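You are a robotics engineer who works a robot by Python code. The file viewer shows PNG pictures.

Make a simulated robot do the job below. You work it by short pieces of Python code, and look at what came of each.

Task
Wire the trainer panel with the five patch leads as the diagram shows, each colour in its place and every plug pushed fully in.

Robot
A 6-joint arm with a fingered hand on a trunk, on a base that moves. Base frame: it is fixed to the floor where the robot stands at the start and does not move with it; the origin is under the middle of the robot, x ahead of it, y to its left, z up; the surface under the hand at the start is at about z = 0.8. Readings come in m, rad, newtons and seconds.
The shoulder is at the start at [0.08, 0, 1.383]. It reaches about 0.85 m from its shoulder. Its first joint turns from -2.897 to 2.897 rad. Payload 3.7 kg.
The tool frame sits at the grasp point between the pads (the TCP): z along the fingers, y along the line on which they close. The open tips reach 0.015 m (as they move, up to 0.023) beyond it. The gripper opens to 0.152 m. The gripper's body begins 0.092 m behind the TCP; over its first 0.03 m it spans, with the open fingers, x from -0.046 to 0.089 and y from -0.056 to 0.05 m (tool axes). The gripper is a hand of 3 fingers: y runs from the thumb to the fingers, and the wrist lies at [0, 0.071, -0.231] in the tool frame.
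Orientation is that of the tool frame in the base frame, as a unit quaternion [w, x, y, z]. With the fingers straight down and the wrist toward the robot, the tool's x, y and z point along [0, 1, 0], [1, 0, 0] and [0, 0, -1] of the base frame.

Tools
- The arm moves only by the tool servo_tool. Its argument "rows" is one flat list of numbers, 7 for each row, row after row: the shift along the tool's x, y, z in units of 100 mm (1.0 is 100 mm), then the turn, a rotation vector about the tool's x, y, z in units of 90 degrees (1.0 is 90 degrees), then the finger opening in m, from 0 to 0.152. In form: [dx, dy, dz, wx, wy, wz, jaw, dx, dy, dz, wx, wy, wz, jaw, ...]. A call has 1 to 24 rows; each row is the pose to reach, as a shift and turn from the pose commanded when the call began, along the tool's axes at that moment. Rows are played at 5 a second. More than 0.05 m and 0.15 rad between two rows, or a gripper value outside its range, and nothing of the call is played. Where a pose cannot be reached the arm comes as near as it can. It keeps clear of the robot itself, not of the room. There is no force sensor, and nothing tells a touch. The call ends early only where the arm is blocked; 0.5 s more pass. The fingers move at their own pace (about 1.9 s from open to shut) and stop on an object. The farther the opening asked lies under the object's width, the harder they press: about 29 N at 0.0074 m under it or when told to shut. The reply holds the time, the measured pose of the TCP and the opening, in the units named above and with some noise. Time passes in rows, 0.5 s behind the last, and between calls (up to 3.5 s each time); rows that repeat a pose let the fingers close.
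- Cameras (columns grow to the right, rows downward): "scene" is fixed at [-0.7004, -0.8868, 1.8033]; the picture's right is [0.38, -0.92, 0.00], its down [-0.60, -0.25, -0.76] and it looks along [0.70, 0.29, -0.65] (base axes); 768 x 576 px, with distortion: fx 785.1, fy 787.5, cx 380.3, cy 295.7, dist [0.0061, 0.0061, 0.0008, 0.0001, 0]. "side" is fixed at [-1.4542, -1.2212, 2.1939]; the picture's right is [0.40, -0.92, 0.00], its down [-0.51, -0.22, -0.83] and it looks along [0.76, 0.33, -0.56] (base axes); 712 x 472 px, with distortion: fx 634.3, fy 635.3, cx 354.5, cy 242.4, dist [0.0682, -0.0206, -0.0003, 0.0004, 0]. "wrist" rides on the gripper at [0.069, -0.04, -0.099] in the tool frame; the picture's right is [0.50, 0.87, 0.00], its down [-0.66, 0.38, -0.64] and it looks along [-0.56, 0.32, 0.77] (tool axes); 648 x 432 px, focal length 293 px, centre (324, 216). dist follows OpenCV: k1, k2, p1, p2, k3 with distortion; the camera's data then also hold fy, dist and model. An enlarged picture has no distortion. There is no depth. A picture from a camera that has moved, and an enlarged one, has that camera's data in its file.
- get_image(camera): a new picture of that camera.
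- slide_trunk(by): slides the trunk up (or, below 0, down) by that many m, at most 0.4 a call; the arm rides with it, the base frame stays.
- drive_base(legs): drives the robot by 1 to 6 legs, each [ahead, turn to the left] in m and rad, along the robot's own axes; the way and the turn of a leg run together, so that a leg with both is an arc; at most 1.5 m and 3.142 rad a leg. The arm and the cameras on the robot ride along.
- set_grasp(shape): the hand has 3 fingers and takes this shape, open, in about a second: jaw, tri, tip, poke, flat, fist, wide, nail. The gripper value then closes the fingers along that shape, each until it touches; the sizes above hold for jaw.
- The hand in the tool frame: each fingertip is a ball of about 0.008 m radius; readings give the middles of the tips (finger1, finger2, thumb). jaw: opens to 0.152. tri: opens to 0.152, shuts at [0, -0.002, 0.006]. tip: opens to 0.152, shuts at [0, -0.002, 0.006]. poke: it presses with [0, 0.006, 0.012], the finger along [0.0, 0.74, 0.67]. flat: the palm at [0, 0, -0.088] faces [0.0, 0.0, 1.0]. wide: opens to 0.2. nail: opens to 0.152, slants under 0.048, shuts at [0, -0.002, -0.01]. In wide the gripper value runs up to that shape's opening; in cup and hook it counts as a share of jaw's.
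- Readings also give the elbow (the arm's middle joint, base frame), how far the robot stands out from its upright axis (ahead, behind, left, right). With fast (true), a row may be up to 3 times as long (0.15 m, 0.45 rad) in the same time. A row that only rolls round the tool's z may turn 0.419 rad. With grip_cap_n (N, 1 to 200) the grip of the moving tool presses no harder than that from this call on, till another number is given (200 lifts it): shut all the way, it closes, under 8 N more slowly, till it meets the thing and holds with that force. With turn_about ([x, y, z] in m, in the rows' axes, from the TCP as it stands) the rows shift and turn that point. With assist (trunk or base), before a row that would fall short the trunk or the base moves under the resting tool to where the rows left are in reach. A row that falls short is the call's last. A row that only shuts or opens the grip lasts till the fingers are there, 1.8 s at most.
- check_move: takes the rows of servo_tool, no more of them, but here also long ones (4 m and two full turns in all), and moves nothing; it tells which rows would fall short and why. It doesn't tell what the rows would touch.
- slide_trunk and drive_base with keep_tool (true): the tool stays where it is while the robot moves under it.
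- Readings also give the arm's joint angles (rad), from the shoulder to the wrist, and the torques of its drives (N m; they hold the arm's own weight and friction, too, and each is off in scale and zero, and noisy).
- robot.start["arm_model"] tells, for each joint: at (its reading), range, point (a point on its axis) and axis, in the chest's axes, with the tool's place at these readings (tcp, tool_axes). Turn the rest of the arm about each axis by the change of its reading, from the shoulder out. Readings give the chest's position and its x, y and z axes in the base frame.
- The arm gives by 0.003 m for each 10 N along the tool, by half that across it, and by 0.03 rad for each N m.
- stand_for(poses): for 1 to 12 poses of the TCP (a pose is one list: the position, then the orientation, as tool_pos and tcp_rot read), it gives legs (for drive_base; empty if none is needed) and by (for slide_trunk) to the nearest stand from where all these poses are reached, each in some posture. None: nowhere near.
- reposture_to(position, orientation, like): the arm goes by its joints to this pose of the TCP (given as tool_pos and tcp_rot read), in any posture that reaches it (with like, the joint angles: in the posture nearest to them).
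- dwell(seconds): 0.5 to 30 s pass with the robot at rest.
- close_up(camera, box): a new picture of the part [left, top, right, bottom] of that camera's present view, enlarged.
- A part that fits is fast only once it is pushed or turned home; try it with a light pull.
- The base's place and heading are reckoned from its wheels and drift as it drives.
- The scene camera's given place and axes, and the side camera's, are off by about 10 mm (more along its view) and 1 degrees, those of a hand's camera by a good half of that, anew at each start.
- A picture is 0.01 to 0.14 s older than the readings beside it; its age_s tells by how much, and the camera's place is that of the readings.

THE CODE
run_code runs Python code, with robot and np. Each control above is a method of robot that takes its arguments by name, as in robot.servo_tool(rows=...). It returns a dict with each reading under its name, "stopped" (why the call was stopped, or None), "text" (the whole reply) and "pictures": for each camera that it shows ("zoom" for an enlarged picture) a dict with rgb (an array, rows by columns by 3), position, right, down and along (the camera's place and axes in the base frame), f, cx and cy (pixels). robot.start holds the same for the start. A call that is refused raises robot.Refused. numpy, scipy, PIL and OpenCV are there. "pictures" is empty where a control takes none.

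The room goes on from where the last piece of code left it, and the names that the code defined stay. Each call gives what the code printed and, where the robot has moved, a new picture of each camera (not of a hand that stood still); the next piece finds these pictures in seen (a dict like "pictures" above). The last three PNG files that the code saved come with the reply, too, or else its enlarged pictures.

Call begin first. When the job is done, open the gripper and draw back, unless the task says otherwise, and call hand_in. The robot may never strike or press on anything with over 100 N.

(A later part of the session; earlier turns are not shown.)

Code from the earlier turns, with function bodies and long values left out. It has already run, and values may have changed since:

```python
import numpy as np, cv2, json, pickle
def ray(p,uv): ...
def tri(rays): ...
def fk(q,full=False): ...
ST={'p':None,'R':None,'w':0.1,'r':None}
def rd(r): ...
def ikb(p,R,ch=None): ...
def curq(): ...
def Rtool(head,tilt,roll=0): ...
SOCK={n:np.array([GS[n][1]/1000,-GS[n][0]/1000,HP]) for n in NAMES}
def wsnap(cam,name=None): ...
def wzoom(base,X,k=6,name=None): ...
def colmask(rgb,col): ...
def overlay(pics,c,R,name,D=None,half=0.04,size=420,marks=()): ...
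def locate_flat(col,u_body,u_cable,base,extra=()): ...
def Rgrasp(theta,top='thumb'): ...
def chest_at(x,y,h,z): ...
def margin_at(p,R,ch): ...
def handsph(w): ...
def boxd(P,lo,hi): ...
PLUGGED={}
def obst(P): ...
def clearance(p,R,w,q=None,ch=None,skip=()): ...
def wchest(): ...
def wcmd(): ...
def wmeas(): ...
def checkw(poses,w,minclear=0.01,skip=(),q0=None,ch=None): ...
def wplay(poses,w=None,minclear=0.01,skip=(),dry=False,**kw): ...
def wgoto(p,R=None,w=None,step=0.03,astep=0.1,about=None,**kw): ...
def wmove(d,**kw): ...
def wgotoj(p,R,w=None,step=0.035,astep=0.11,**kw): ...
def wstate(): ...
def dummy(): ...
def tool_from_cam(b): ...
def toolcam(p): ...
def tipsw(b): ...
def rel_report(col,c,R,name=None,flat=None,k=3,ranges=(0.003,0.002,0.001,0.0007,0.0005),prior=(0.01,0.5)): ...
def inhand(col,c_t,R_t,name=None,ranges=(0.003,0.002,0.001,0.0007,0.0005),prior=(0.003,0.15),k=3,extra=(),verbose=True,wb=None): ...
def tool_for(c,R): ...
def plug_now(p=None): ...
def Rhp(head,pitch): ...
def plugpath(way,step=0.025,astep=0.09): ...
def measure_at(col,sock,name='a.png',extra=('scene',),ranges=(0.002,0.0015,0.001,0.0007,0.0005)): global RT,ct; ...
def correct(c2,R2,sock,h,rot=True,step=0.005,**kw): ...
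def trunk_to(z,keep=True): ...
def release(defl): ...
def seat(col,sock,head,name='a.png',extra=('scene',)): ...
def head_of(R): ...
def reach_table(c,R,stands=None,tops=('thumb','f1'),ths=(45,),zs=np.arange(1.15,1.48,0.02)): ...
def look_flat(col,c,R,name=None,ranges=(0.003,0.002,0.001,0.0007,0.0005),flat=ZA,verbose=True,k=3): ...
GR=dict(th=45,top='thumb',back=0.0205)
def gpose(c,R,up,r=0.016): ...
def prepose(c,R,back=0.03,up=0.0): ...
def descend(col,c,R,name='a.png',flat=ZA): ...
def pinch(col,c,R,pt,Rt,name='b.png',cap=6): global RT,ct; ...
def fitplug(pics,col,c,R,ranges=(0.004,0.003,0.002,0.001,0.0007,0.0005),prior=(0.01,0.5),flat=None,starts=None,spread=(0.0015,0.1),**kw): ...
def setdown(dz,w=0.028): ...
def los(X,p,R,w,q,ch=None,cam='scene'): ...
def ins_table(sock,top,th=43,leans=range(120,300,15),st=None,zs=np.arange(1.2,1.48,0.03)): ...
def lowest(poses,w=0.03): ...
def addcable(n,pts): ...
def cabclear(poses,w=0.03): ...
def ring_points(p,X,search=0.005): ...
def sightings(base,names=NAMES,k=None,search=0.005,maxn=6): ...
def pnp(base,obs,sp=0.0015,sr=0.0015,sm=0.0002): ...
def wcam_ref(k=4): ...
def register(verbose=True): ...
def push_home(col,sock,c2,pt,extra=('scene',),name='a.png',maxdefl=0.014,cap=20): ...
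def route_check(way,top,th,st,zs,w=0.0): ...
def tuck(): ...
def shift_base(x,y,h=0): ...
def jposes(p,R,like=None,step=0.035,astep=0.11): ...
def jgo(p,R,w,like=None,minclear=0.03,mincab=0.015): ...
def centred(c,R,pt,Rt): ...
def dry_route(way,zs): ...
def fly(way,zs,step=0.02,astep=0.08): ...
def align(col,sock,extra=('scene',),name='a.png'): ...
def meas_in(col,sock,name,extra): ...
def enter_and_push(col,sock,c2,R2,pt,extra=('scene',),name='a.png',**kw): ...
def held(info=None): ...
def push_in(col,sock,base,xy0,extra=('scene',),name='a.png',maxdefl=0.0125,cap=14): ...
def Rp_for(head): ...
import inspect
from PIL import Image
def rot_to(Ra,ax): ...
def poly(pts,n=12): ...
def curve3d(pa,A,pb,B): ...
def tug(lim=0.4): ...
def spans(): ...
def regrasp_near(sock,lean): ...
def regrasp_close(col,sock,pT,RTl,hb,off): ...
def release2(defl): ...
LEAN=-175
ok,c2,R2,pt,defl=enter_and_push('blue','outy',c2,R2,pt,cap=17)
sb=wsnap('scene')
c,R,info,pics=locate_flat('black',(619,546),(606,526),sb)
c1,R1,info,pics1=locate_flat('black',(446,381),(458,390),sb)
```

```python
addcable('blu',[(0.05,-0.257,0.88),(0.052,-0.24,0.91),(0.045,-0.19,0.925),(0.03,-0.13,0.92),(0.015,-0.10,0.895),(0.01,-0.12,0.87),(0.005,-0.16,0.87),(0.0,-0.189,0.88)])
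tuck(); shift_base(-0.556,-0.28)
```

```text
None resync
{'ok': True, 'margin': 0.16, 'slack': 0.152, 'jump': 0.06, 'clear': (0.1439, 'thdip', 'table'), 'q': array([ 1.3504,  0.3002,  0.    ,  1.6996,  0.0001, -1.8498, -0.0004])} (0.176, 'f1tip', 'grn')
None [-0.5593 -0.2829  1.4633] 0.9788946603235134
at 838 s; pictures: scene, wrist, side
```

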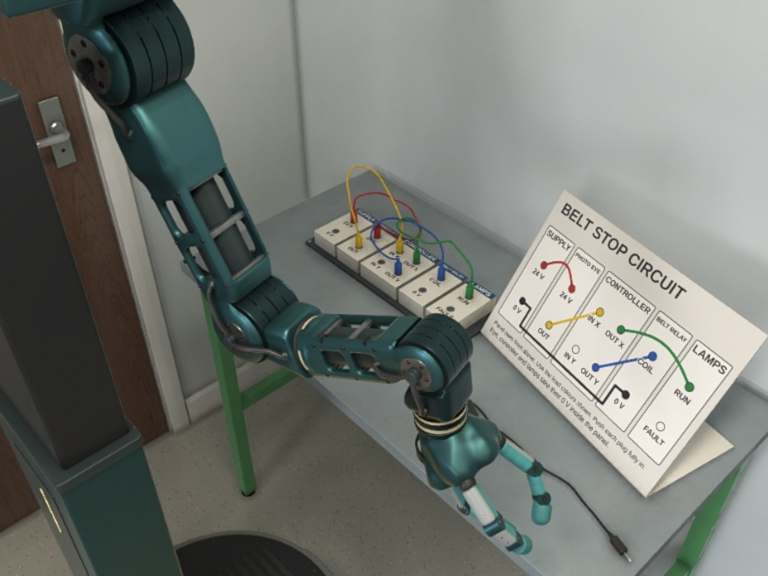

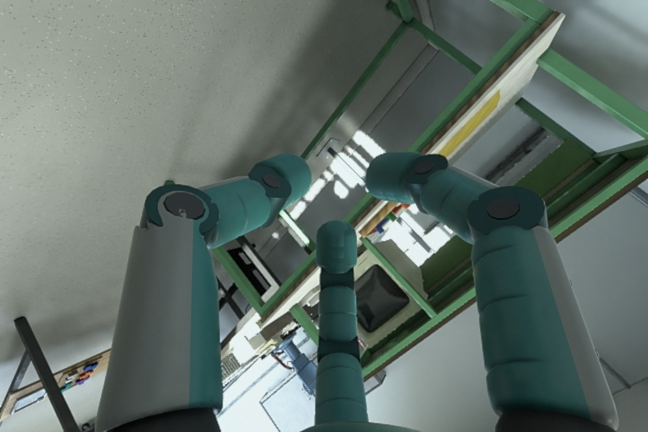

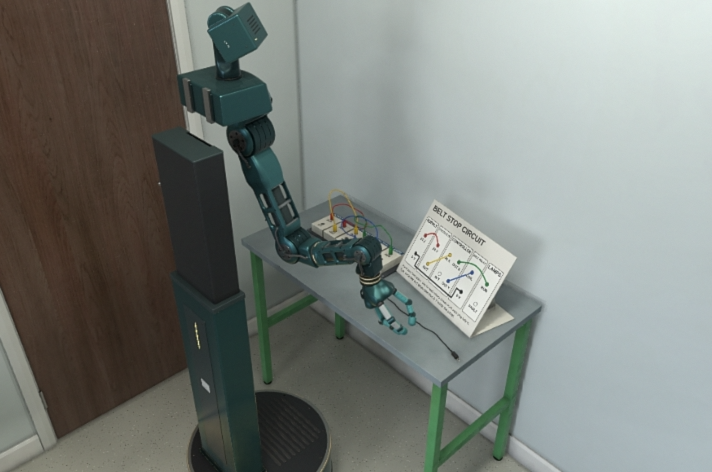

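```python
jgo(np.array([-0.10,-0.17,1.0]),Rtool(-10,25,70),0.12)
register(); dummy()
```

```text
cable (0.089, 'thtip', 'grn') lowest 0.956
{'ok': True, 'margin': 0.16, 'slack': 0.157, 'jump': 0.07, 'clear': (0.0977, 'f1tip', 'card'), 'q': array([-0.1813,  0.0522,  0.    ,  2.0181,  0.5455, -1.6533,  1.6111])}
register 6 [-1.8676  1.3149  0.    ] 0.38574206775730796
register 6 [0.0107 0.0014 0.    ] -0.0027774453235040047
at 843 s; pictures: scene, wrist, side, z.png
```

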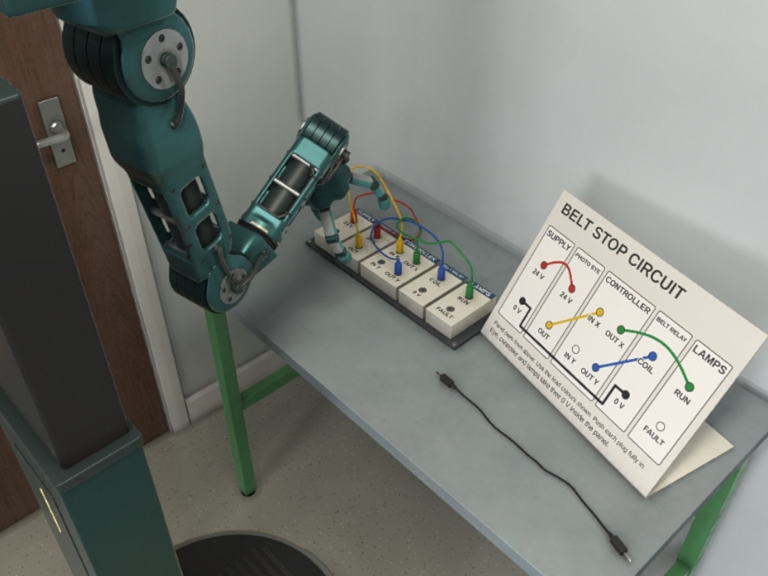

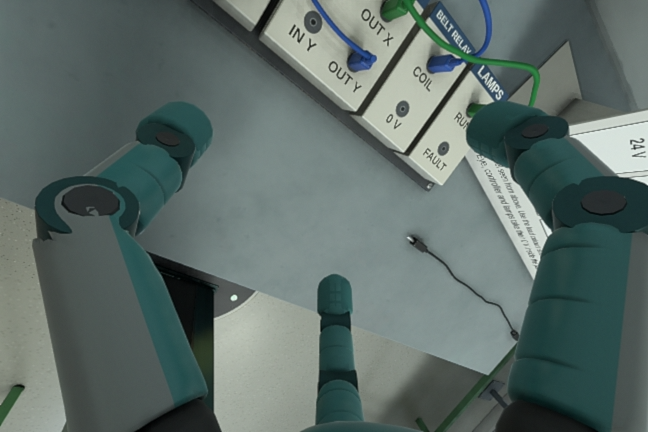

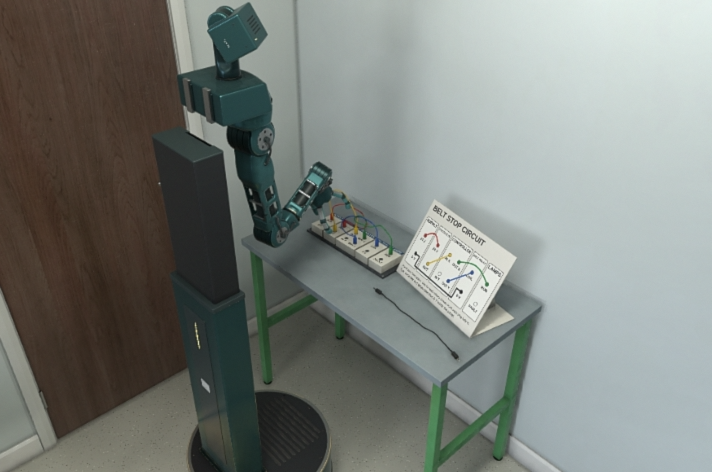

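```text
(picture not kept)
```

```python
GR.update(top='thumb',th=45,dyaw=0,back=0.0205)
reach_table(c,R,tops=('thumb',),zs=np.arange(1.05,1.48,0.02))
p,Rg=prepose(c,R,0.03,0.005); pf,_=prepose(c,R,0,0)
c0,C0=wchest()
for zt in (1.10,1.13,1.16):
    ch=(np.r_[c0[:2],zt],C0)
    print(zt,[[(round(float(a[1]),2),round(float(a[2]),3),np.round(a[0],1).tolist()) for a in ikb(q_,Rg,ch) if a[1]>0] for q_ in (pf,p+[-0.02,0.1,0.1])])
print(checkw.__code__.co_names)
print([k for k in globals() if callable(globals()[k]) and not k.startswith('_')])
```

```text
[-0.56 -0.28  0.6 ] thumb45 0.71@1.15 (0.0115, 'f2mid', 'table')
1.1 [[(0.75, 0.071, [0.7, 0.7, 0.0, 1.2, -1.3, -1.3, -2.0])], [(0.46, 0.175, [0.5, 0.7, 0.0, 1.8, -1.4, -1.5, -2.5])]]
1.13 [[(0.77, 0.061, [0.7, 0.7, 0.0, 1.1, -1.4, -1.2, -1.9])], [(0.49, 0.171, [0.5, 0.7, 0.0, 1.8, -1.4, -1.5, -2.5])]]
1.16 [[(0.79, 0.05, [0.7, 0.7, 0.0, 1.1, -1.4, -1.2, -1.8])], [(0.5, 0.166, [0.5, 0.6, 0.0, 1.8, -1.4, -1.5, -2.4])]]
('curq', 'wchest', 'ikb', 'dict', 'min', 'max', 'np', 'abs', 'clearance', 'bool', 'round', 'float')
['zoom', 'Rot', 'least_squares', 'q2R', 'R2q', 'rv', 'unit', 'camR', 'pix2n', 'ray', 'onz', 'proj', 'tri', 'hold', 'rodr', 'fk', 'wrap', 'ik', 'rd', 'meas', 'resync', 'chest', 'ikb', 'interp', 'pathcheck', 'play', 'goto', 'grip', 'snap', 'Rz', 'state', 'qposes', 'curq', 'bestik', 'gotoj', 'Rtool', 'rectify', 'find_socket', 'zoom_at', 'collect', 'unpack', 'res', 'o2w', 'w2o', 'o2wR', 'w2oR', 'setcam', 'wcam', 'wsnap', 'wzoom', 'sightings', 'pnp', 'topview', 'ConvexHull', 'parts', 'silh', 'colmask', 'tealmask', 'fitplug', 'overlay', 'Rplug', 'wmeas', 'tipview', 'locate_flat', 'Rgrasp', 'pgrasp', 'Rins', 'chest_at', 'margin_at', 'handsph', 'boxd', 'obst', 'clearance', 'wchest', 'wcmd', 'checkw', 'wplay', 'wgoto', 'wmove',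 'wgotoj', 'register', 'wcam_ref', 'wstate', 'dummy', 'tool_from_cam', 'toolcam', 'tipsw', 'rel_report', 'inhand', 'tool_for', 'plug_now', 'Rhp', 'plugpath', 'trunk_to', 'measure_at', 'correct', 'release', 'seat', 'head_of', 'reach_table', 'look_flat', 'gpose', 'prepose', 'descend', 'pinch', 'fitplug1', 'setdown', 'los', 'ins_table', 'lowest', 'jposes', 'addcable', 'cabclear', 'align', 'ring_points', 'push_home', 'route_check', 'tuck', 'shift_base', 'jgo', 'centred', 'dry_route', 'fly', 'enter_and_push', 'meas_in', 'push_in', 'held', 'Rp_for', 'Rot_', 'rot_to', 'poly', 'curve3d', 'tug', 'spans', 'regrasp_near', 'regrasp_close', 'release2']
at 843 s; pictures: none, as the robot has not moved
```

```python
AM=robot.start['arm_model']; print(type(AM), AM.keys() if isinstance(AM,dict) else len(AM))
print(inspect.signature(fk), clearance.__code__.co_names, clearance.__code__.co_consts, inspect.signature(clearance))
print(AM)
print(ST['r']['elbow'],ST['r']['chest position'],curq())
```

```text
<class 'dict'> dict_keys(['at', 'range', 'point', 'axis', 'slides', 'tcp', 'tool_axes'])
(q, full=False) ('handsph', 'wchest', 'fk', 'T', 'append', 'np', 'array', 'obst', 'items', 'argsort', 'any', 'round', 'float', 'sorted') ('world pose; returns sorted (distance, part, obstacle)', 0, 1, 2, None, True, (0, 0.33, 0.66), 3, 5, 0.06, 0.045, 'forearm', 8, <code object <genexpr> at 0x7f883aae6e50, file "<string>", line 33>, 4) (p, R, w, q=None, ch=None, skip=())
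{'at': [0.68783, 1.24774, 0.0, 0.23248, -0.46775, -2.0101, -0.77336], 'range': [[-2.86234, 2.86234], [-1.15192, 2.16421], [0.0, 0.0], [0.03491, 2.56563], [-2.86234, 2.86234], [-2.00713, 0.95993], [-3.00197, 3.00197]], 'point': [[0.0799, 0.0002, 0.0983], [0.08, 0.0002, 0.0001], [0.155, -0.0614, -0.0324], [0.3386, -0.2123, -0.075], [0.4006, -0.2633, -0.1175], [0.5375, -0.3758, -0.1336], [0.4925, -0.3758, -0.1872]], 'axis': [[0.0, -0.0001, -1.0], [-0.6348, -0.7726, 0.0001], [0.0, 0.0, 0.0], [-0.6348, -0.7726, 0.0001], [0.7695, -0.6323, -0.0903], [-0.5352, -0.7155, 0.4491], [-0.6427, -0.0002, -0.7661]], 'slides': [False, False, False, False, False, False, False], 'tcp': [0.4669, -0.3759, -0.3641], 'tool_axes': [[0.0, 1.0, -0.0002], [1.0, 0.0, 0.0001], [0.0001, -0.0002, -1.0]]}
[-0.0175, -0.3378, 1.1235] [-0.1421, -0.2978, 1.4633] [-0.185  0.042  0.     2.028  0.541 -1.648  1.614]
at 843 s; pictures: none, as the robot has not moved
```

```python
for zt in (1.16,1.19,1.21,1.23):
    ch=(np.r_[c0[:2],zt],C0)
    for q_ in (pf,p,p+[-0.01,0.03,0.08]):
        s=[a for a in ikb(q_,Rg,ch) if a[1]>0]
        if not s: print(zt,'none'); continue
        a=s[0]; print(zt,round(float(a[1]),2),round(float(a[2]),3),clearance(q_,Rg,0.03,a[0],ch,skip=('tip','dip','mid','pip','prox','palm'))[:2])
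```

```text
1.16 0.79 0.05 [(0.053, 'f2base', 'card'), (0.1942, 'forearm', 'panel')]
1.16 0.73 0.067 [(0.0614, 'f2base', 'card'), (0.1851, 'forearm', 'panel')]
1.16 0.63 0.116 [(0.0553, 'forearm', 'table'), (0.1083, 'f2base', 'card')]
1.19 0.81 0.037 [(0.053, 'f2base', 'card'), (0.1981, 'forearm', 'panel')]
1.19 0.75 0.055 [(0.0614, 'f2base', 'card'), (0.1893, 'forearm', 'panel')]
1.19 0.65 0.108 [(0.0765, 'forearm', 'table'), (0.1083, 'f2base', 'card')]
1.21 0.81 0.028 [(0.053, 'f2base', 'card'), (0.2013, 'forearm', 'panel')]
1.21 0.76 0.046 [(0.0614, 'f2base', 'card'), (0.1925, 'forearm', 'panel')]
1.21 0.66 0.102 [(0.0918, 'forearm', 'table'), (0.1083, 'f2base', 'card')]
1.23 0.69 0.018 [(0.053, 'f2base', 'card'), (0.2052, 'forearm', 'panel')]
1.23 0.77 0.037 [(0.0614, 'f2base', 'card'), (0.1961, 'forearm', 'panel')]
1.23 0.68 0.095 [(0.1079, 'forearm', 'table'), (0.1083, 'f2base', 'card')]
at 843 s; pictures: none, as the robot has not moved
```

```python
jgo(np.array([-0.2,-0.66,0.99]),Rg,0.03)
trunk_to(1.32)
wgoto([-0.175,-0.75,0.94],Rg,w=0.03)
trunk_to(1.20)
wgoto(p+[0,0,0.03],Rg,w=0.03); wgoto(p,Rg,w=0.03)
cS,RS=c.copy(),R.copy()
c,R,pt,Rt=look_flat('black',c,R,'a.png',ranges=(0.005,0.003,0.002,0.001,0.0007))
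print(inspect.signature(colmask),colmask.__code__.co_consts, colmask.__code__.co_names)
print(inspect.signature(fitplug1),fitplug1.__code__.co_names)
```

```text
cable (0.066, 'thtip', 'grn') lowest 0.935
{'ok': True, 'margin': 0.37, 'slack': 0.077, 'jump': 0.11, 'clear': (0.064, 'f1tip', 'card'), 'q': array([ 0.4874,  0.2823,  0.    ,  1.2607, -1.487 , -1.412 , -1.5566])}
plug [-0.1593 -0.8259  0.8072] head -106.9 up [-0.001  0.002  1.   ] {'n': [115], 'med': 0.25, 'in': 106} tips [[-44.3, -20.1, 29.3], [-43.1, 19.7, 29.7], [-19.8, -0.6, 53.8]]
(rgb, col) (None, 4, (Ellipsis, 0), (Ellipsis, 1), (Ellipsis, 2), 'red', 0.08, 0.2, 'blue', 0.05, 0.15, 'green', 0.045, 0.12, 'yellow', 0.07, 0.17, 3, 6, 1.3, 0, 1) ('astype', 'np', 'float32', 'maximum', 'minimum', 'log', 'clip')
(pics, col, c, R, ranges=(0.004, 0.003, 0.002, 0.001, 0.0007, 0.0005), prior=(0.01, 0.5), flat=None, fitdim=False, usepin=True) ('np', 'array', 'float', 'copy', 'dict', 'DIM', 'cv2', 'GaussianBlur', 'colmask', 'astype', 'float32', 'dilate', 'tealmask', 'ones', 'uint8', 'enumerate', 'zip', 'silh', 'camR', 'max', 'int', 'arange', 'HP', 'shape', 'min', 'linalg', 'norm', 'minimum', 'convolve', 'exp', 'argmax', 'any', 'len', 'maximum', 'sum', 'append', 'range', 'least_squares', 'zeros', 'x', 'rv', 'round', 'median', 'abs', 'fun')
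at 859 s; pictures: scene, wrist, side, a.png
```

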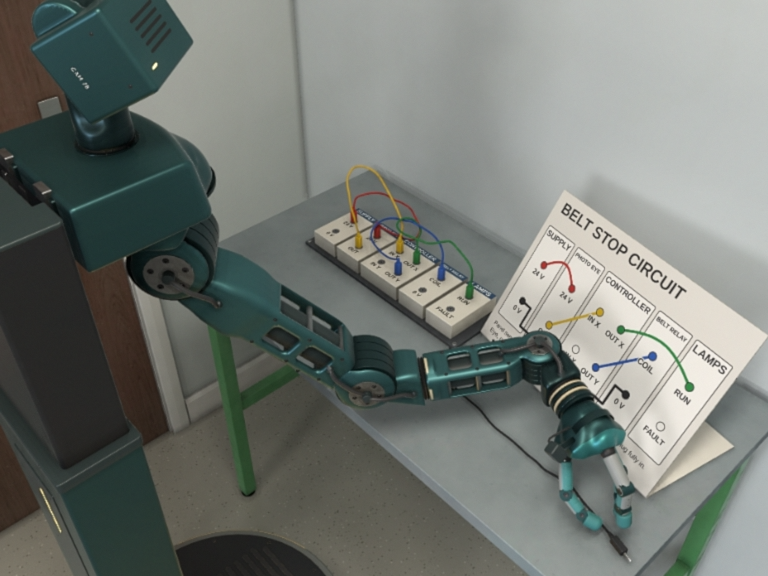

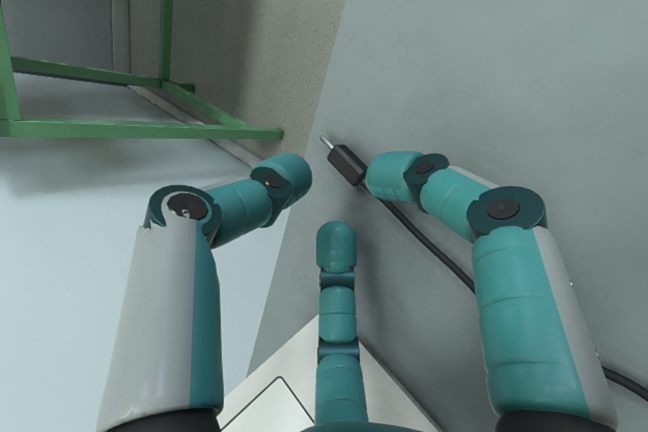

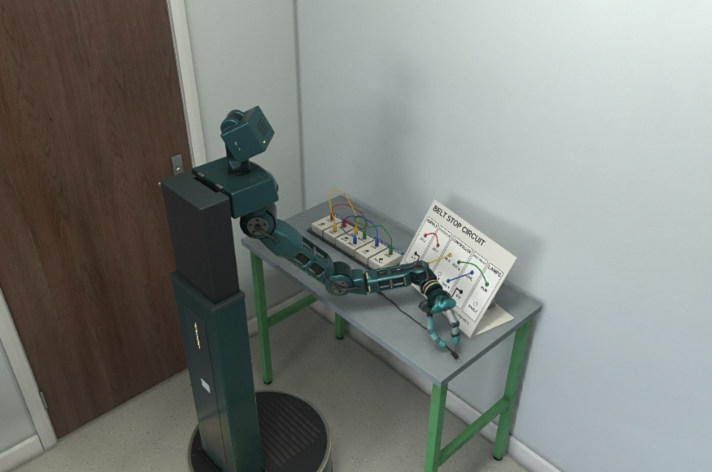

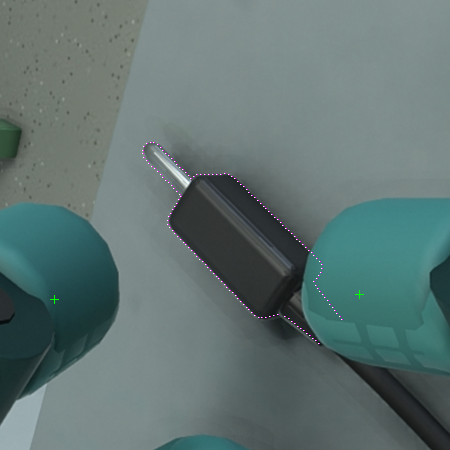

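```python
wb=wsnap('wrist'); z=wzoom(wb,c-R[:,0]*0.008,3); rgb=z['rgb']
f=cv2.GaussianBlur(rgb.astype(np.float32),(0,0),1.0)
ch_=(f[...,0]-f[...,1])/(f[...,0]+f[...,1]+8)
m=colmask(rgb,'black')
def show(*ims,name='a.png'):
    out=[]
    for i in ims:
        if i.ndim==2: i=np.repeat((np.clip(i,0,1)*255).astype(np.uint8)[...,None],3,2)
        out.append(i)
    Image.fromarray(np.hstack(out)).save(name)
show(rgb[60:400,200:520],m[60:400,200:520],(ch_[60:400,200:520]+0.08)/0.12)
for u in [(340,230),(370,210),(390,215),(300,260),(350,320),(250,100),(420,150),(330,300)]: print(u,f[u[1],u[0]].round(),ch_[u[1],u[0]].round(3))
```

```text
(340, 230) [51. 55. 54.] -0.036
(370, 210) [67. 73. 73.] -0.044
(390, 215) [ 91. 100.  99.] -0.047
(300, 260) [108. 121. 119.] -0.053
(350, 320) [85. 96. 96.] -0.06
(250, 100) [130. 145. 143.] -0.052
(420, 150) [126. 142. 141.] -0.057
(330, 300) [101. 113. 113.] -0.056
at 859 s; pictures: a.png
```

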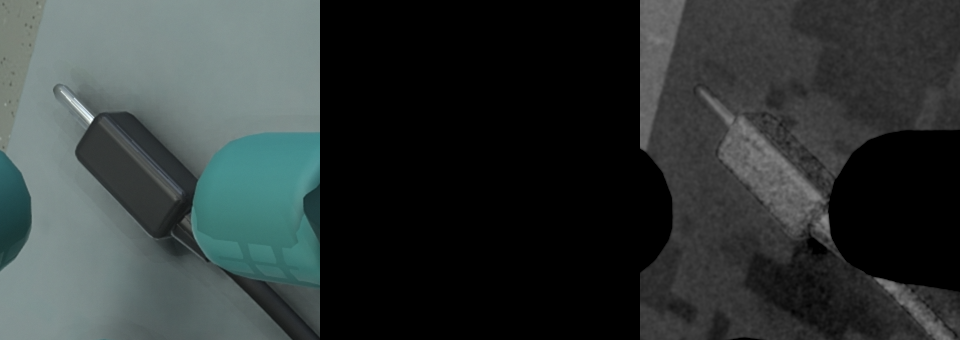

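```python
if 'fitplug_orig' not in globals(): fitplug_orig=fitplug
BLK=dict(rot=0.004,maxr=0.003)
def fitplug(pics,col,c,R,ranges=(0.004,0.003,0.002,0.001,0.0007,0.0005),prior=(0.01,0.5),flat=None,starts=None,spread=(0.0015,0.1),**kw):
    if col=='black' and BLK['rot']:
        prior=(min(prior[0],0.003),BLK['rot']); spread=(0.001,0.0); ranges=tuple(min(r,BLK['maxr']) for r in ranges)
    return fitplug_orig(pics,col,c,R,ranges=ranges,prior=prior,flat=flat,starts=starts,spread=spread,**kw)
R=Rhp(-107.3,0)
c,R,pt,Rt=descend('black',c,R)
print(centred(c,R,pt,Rt))
```

```text
plug [-0.1593 -0.8259  0.8072] head -107.0 up [-0.     0.002  1.   ] {'n': [115], 'med': 0.23, 'in': 105} tips [[-44.2, -20.2, 29.4], [-43.1, 19.7, 29.7], [-19.8, -0.6, 53.9]]
plug [-0.1593 -0.8265  0.807 ] head -107.3 up [-0.001  0.001  1.   ] {'n': [114], 'med': 0.55, 'in': 83} tips [[-23.6, -19.1, 13.7], [-22.3, 19.3, 13.4], [0.1, -0.3, 36.5]]
plug [-0.1583 -0.8257  0.806 ] head -107.5 up [-0.001 -0.     1.   ] {'n': [125], 'med': 0.69, 'in': 72} tips [[-22.7, -18.3, 2.2], [-22.7, 17.6, 3.0], [0.3, -0.1, 25.5]]
True
at 861 s; pictures: scene, wrist, side, a.png
```

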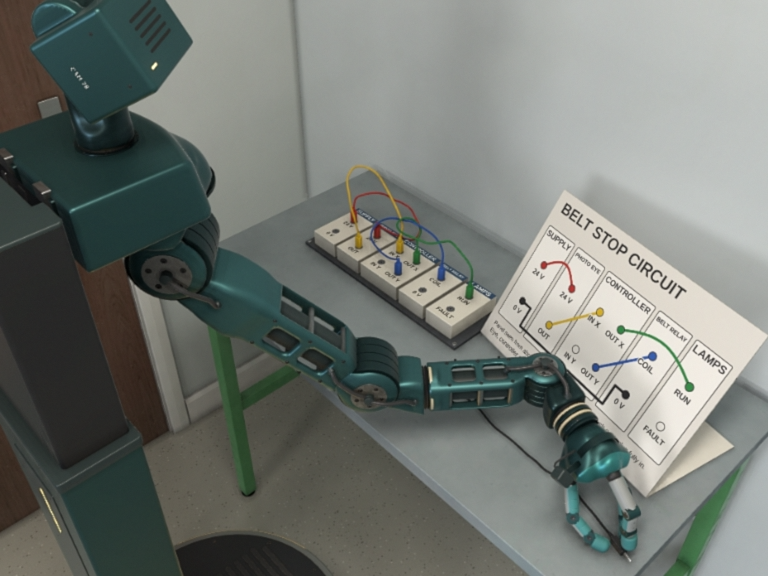

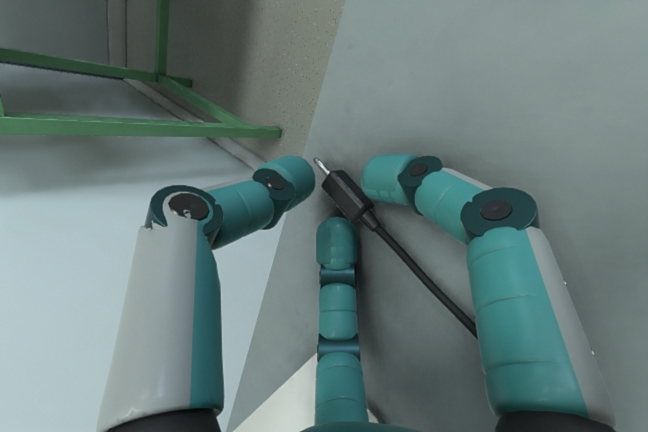

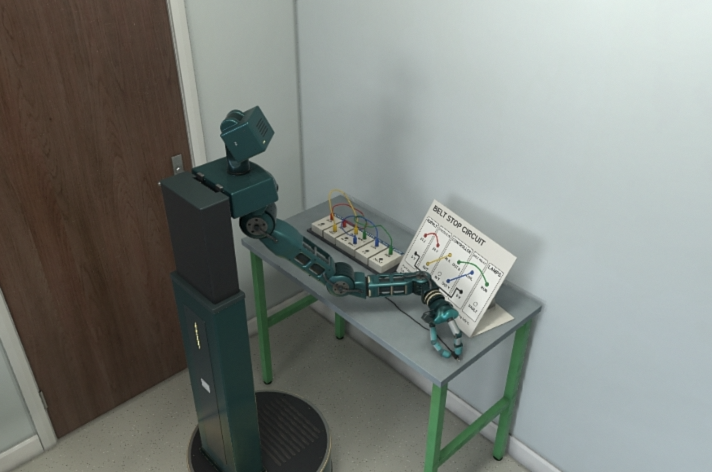

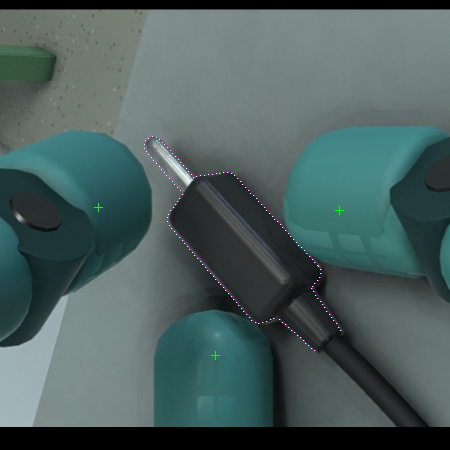

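```python
pinch('black',c,R,pt,Rt,cap=7)
BLK.update(rot=0.04,maxr=0.0015)
ct,RT=inhand('black',np.array([0.0013,-0.0043,0.0222]),Rgrasp(50.5,'thumb').T,'a.png',prior=(0.0007,0.1))
```

```text
plug [-0.1591 -0.8271  0.8067] head -107.0 up [-0.     0.003  1.   ] {'n': [81], 'med': 0.42, 'in': 52} tips [[-21.8, -15.7, 3.2], [-22.1, 14.3, 3.0], [-3.4, -0.4, 22.3]]
in hand c [-0.9 -5.2 24.9] ax [ 0.0053 -0.7032  0.711 ] tilt from z 44.7 tip [ -0.8 -15.3  35.1] {'n': [48], 'med': 0.46, 'in': 33} w 0.0065
  tips in plug frame mm [[-22.7, -13.3, 5.1], [-21.7, 10.8, 4.3], [-14.3, -0.1, 14.4]]
in hand c [ 0.4 -5.2 23.2] ax [ 0.001  -0.662   0.7495] tilt from z 41.5 tip [  0.4 -14.7  33.9] {'n': [58], 'med': 0.23, 'in': 55} w 0.0065
  tips in plug frame mm [[-21.8, -11.9, 2.9], [-20.6, 12.2, 1.7], [-13.8, 1.5, 12.4]]
at 867 s; pictures: scene, wrist, side, b.png, a.png
```

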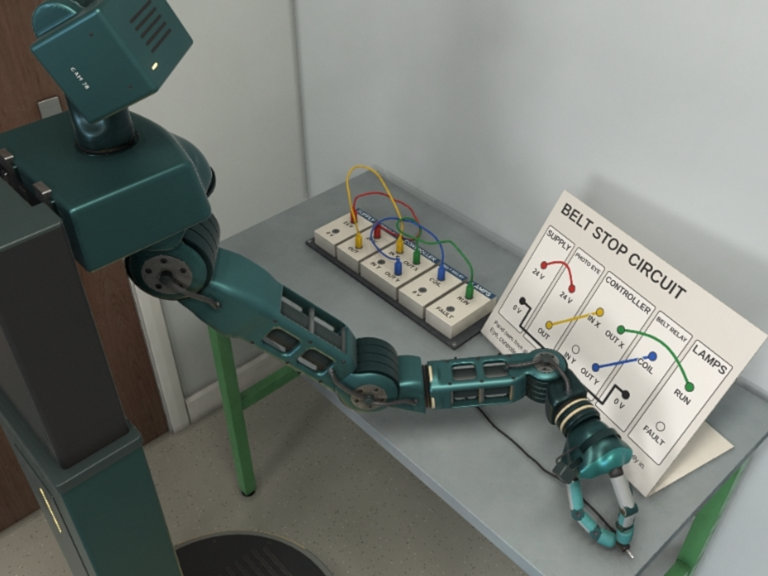

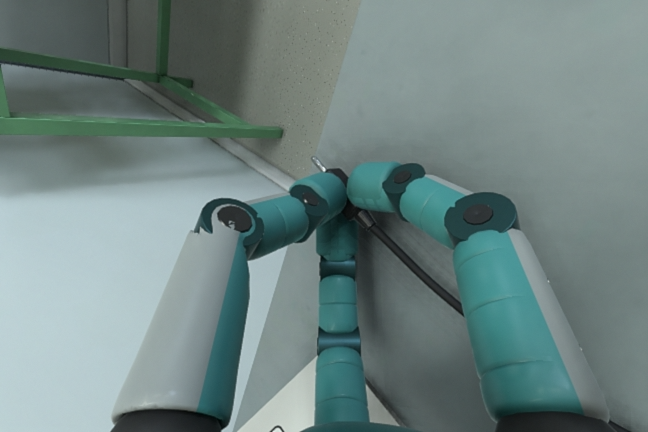

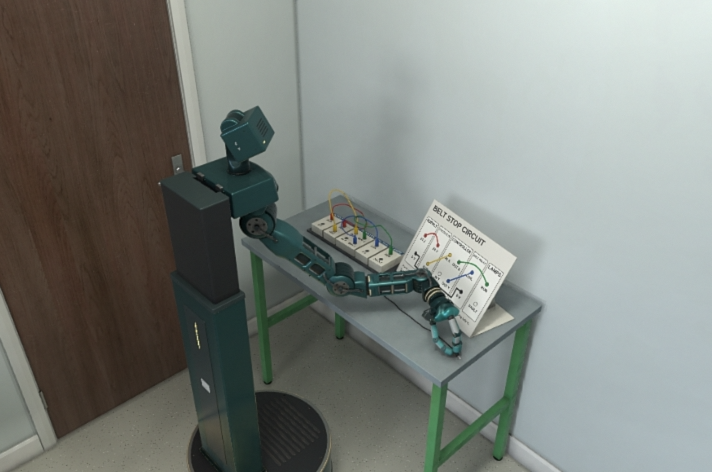

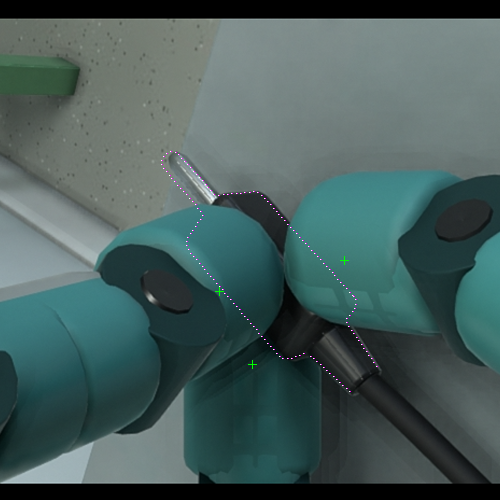

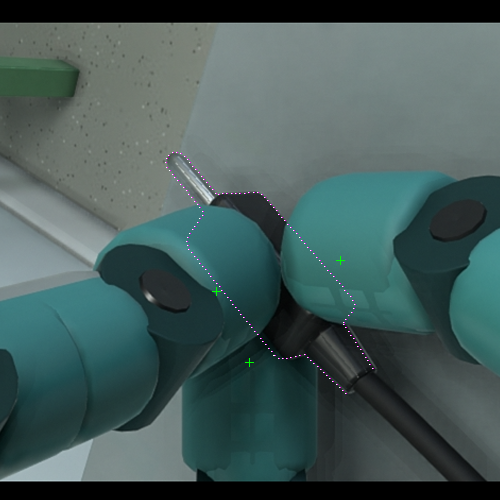

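```python
way=[(np.array([-0.165,-0.80,0.88]),Rhp(-100,0)),(np.array([-0.17,-0.75,0.96]),Rhp(-92,0)),(np.array([-0.16,-0.68,1.05]),Rhp(-85,-5)),(np.array([-0.13,-0.60,1.14]),Rhp(-78,-10)),(np.array([-0.105,-0.535,1.235]),Rhp(-75,-10))]
zs=[1.20,1.28,1.38,1.47,1.47]
if dry_route(way,zs):
    fly(way,zs,step=0.014); rd(robot.dwell(seconds=2))
    sb=wsnap('scene'); z=wzoom(sb,np.array([-0.15,-0.42,0.87]),4); Image.fromarray(z['rgb']).save('b.png')
```

```text
[-0.16 -0.8   0.88] 1.2 m 0.83 sl 0.037 j 0.15 (0.0219, 'f2mid', 'table') [ 0.7  0.5  0.   1.4 -1.3 -1.1 -2. ] (0.258, 'wrist', 'grn')
[-0.17 -0.75  0.96] 1.28 m 0.8 sl 0.066 j 0.13 (0.0775, 'f2pip', 'card') [ 0.6  0.3  0.   1.7 -1.2 -1.1 -2.2] (0.258, 'wrist', 'grn')
[-0.16 -0.68  1.05] 1.38 m 0.67 sl 0.106 j 0.09 (0.1333, 'f2pip', 'card') [ 0.5  0.2  0.   1.9 -1.3 -1.  -2.1] (0.278, 'wrist', 'grn')
[-0.13 -0.6   1.14] 1.47 m 0.62 sl 0.136 j 0.06 (0.1807, 'f2pip', 'card') [ 0.2  0.1  0.   1.9 -1.5 -1.1 -2. ] (0.29, 'wrist', 'grn')
[-0.1  -0.54  1.24] 1.47 m 0.4 sl 0.204 j 0.07 (0.2125, 'f2pip', 'card') [ 0.   0.2  0.   2.2 -1.5 -1.3 -2.4] (0.308, 'wrist', 'grn')
at 886 s; pictures: scene, wrist, side, b.png
```

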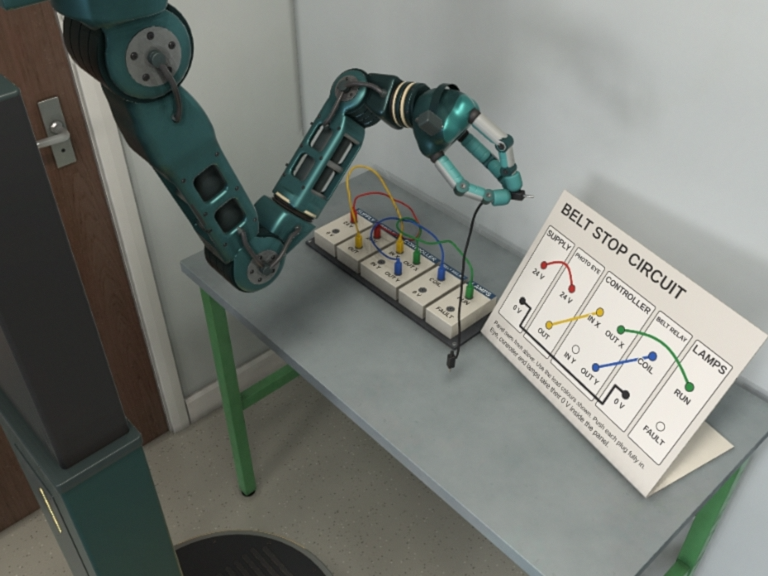

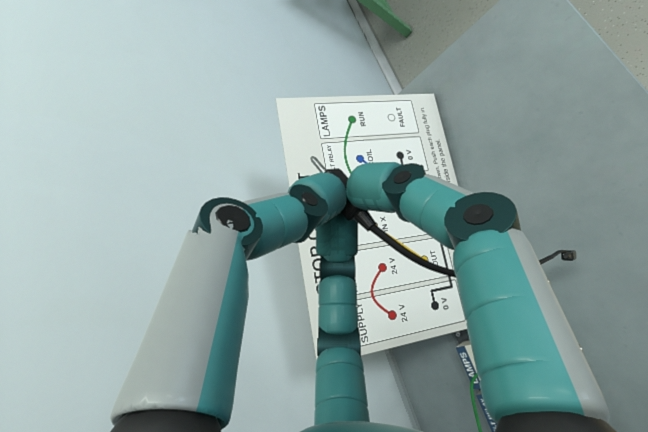

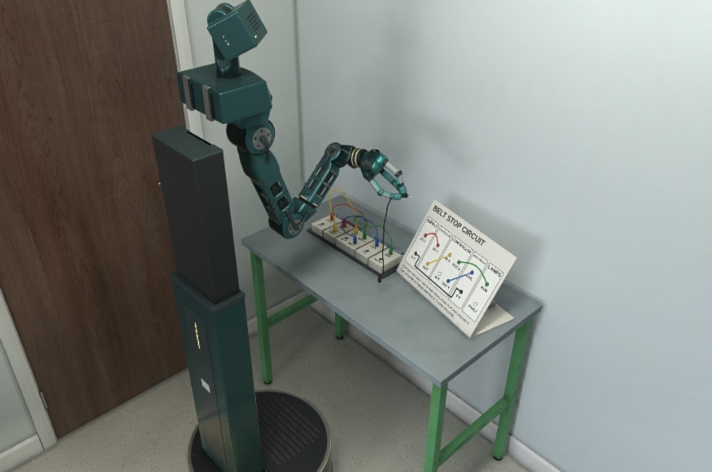

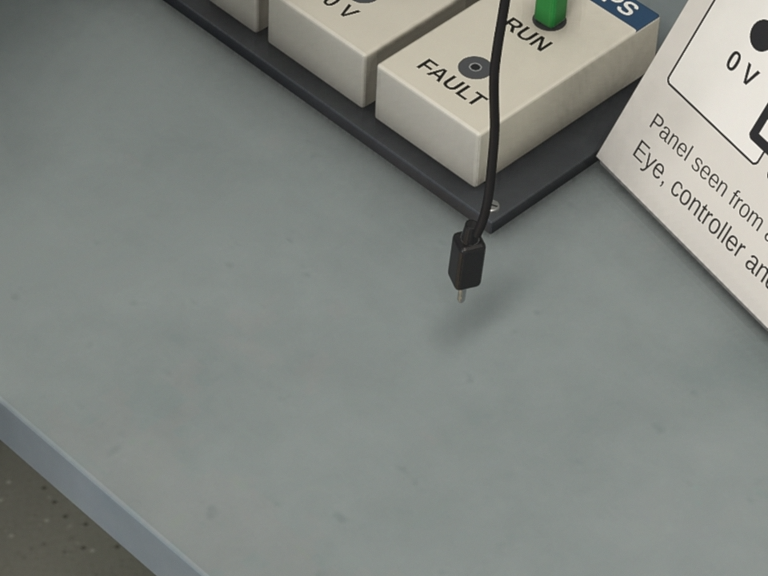

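```python
wb=wsnap('wrist'); X=tri([ray(sb,(451.5,360)),ray(wb,(568,255))]); print(X)
z1=wzoom(sb,X[0]+[0,0,0.015],6); z2=wzoom(wb,X[0]+[0,0,0.015],6)
Image.fromarray(np.hstack([cv2.resize(z1['rgb'][138:438,234:534],(600,600),interpolation=cv2.INTER_CUBIC),cv2.resize(z2['rgb'][66:366,174:474],(600,600),interpolation=cv2.INTER_CUBIC)])).save('a.png')
```

```text
(array([-0.1201, -0.4485,  0.8807]), [0.002302725726783898, 0.0023027257267838742])
at 890 s; pictures: a.png
```

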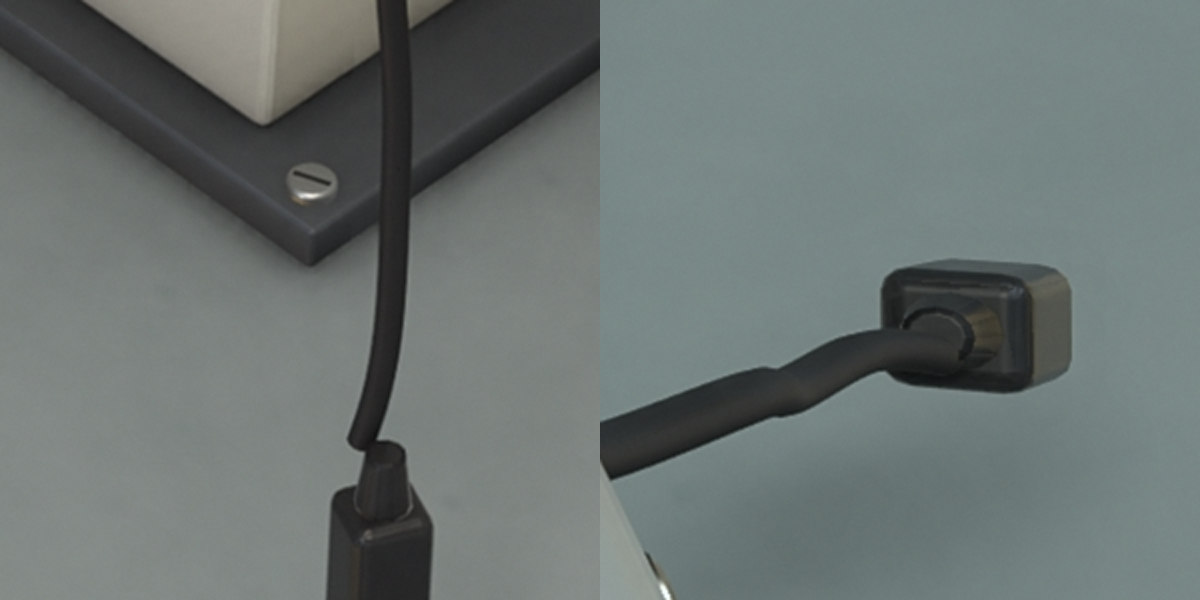

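```python
ims=[]
for i in range(4):
    z1=wzoom(wsnap('scene'),X[0]+[0,0,0.0],6); ims.append(cv2.resize(z1['rgb'][168:408,304:464],(320,480),interpolation=cv2.INTER_CUBIC)); rd(robot.dwell(seconds=0.6))
Image.fromarray(np.hstack(ims)).save('a.png')
```

```text
at 897 s; pictures: scene, wrist, side, a.png
```

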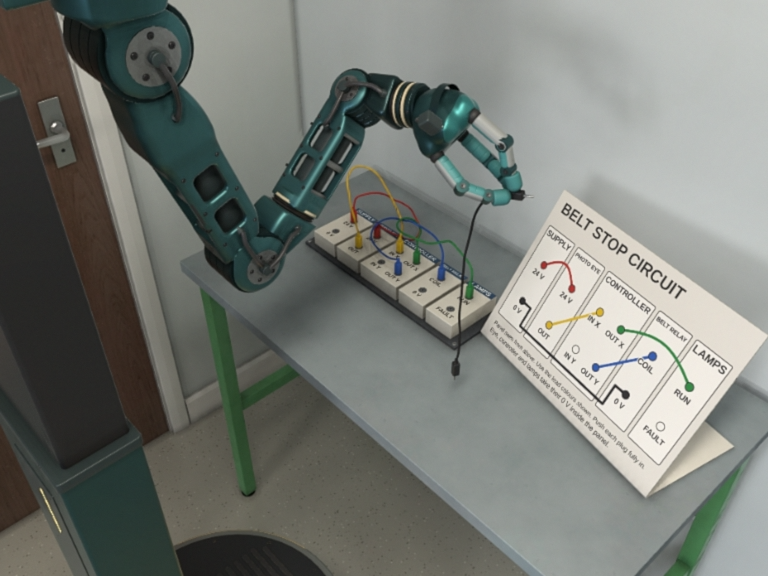

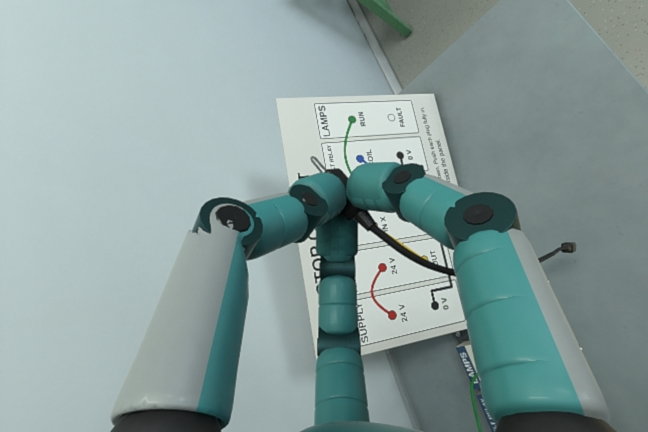

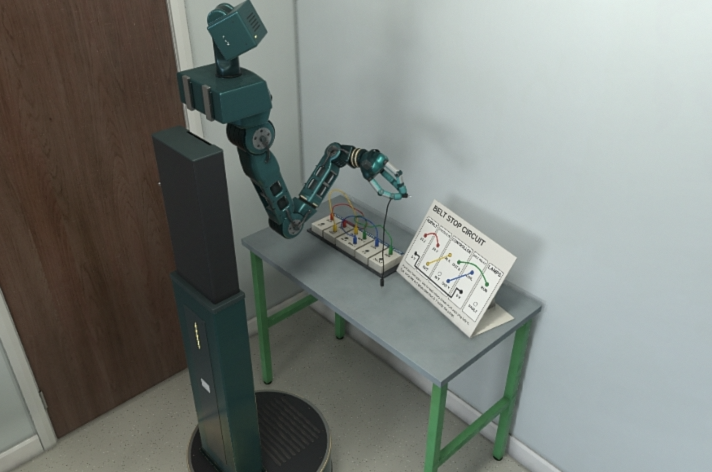

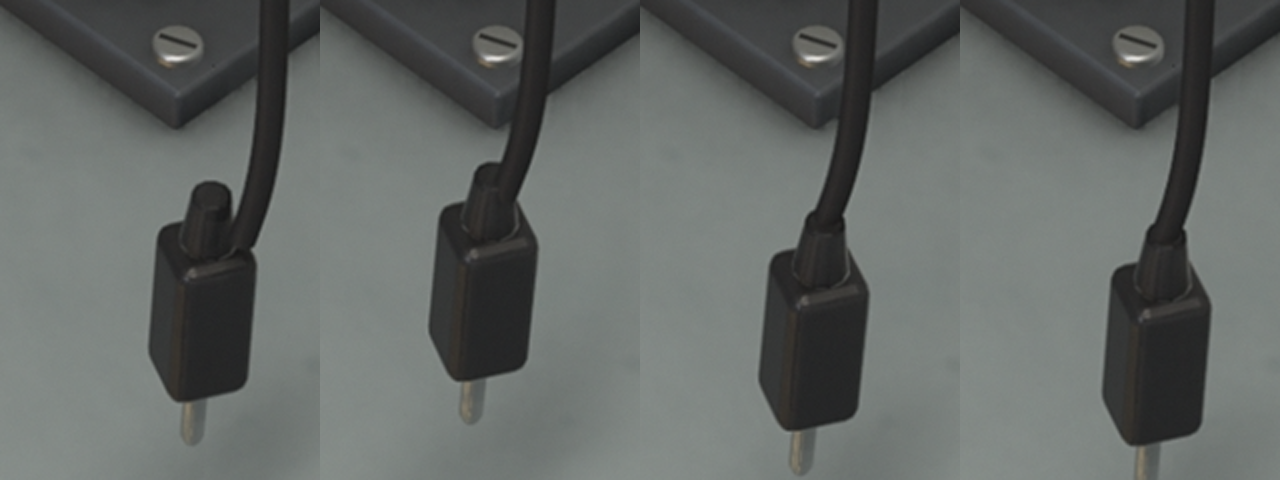

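```python
way=[(np.array([-0.12,-0.515,1.222]),Rhp(-75,-10))]
if dry_route(way,[1.47]): fly(way,[1.47],step=0.004); rd(robot.dwell(seconds=5))
way=[(np.array([-0.12,-0.515,1.184]),Rhp(-75,-10)),(np.array([-0.137,-0.473,1.158]),Rhp(-72,-10)),(np.array([-0.158,-0.425,1.113]),Rhp(-70,-5))]
zs=[1.47]*3
if dry_route(way,zs): fly(way,zs,step=0.01)
```

```text
[-0.12 -0.52  1.22] 1.47 m 0.38 sl 0.255 j 0.03 (0.2493, 'f2mid', 'card') [-0.   0.1  0.   2.2 -1.5 -1.3 -2.3] (0.35, 'f2pip', 'grn')
[-0.12 -0.52  1.18] 1.47 m 0.38 sl 0.24 j 0.08 (0.2411, 'f2mid', 'card') [-0.   0.1  0.   2.1 -1.6 -1.3 -2.2] (0.319, 'f2pip', 'grn')
[-0.14 -0.47  1.16] 1.47 m 0.45 sl 0.24 j 0.05 (0.2411, 'f2mid', 'card') [-0.2 -0.   0.   2.1 -1.6 -1.4 -2.1] (0.291, 'f2pip', 'grn')
[-0.16 -0.42  1.11] 1.47 m 0.45 sl 0.239 j 0.04 (0.2571, 'f2mid', 'card') [-0.3 -0.1  0.   2.1 -1.6 -1.5 -2. ] (0.262, 'f2pip', 'grn')
at 909 s; pictures: scene, wrist, side
```

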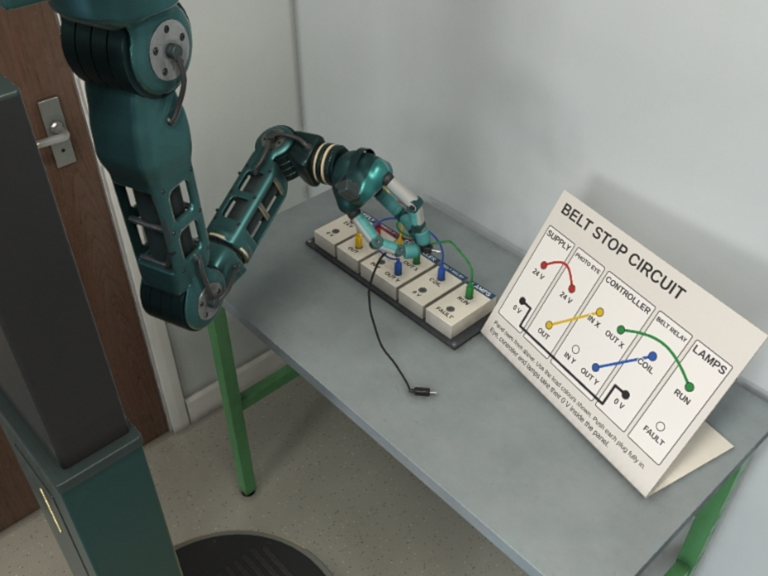

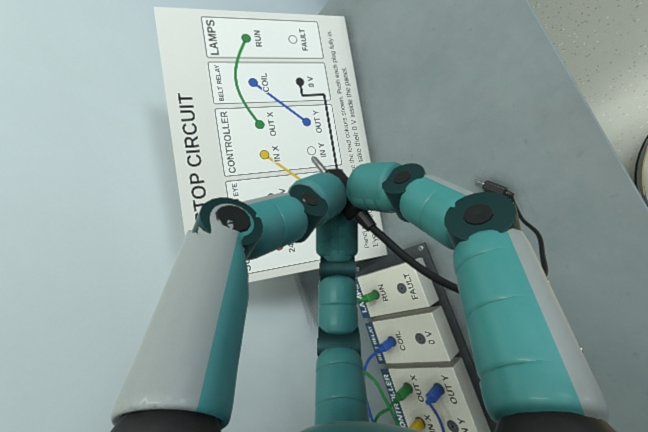

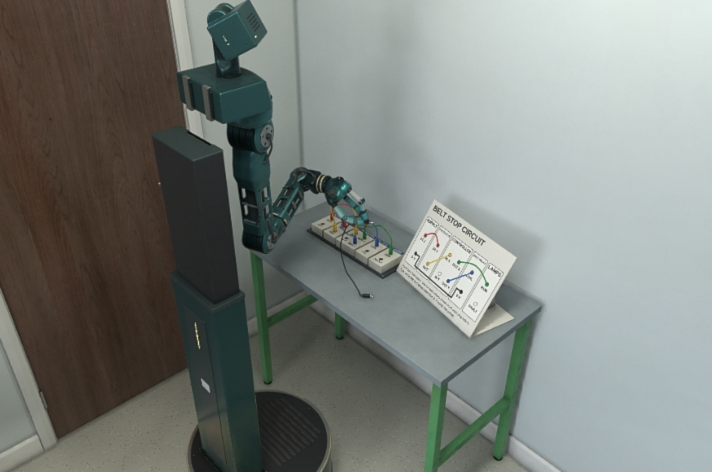

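```python
ct,RT=inhand('black',ct,RT,'a.png',prior=(0.0007,0.1))
LEAN=-175; S=SOCK['r0']
way=[(np.array([-0.15,-0.37,1.02]),Rhp(-80,8)),(np.array([-0.12,-0.33,0.92]),Rhp(-100,35)),(np.array([-0.09,-0.30,0.875]),Rhp(-130,68)),(np.array([-0.05,-0.27,0.878]),Rhp(-162,88)),(S+[-0.012,-0.003,0.03],Rhp(LEAN,90)),(S+[-0.003,-0.003,0.025],Rhp(LEAN,90))]
zs=[1.47]*6
print(dry_route(way,zs))
```

```text
in hand c [ 0.3 -5.1 23. ] ax [-0.0019 -0.6618  0.7497] tilt from z 41.4 tip [  0.2 -14.6  33.7] {'n': [66], 'med': 0.06, 'in': 65} w 0.0077
  tips in plug frame mm [[-21.6, -11.9, 2.8], [-21.7, 12.6, 2.7], [-14.9, -0.1, 13.1]]
[-0.15 -0.37  1.02] 1.47 m 0.17 sl 0.164 j 0.06 (0.2054, 'f2mid', 'panel') [-0.4  0.1  0.   1.8 -1.5 -1.8 -1.8] (0.186, 'f2pip', 'grn')
[-0.12 -0.33  0.92] 1.47 m 0.06 sl 0.099 j 0.07 (0.1156, 'f2mid', 'panel') [-0.2  0.3  0.   1.4 -0.9 -1.9 -1.5] (0.11, 'f2pip', 'grn')
[-0.09 -0.3   0.88] 1.47 m 0.05 sl 0.099 j 0.06 (0.0793, 'f2mid', 'panel') [ 0.1  0.3  0.   1.4 -0.3 -1.9 -1. ] (0.096, 'f2pip', 'grn')
[-0.05 -0.27  0.88] 1.47 m 0.14 sl 0.1 j 0.07 (0.0772, 'thmid', 'panel') [ 0.1  0.1  0.   1.6 -0.  -1.7 -0.4] (0.081, 'f1tip', 'blu')
[-0.01 -0.26  0.87] 1.47 m 0.34 sl 0.103 j 0.11 (0.048, 'thmid', 'panel') [-0.   0.2  0.   1.4  0.  -1.6 -0.1] (0.041, 'f1dip', 'grn')
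[-0.   -0.26  0.87] 1.47 m 0.43 sl 0.093 j 0.06 (0.0387, 'thmid', 'panel') [-0.   0.2  0.   1.4  0.  -1.5 -0.1] (0.035, 'f1dip', 'grn')
True
at 909 s; pictures: a.png
```

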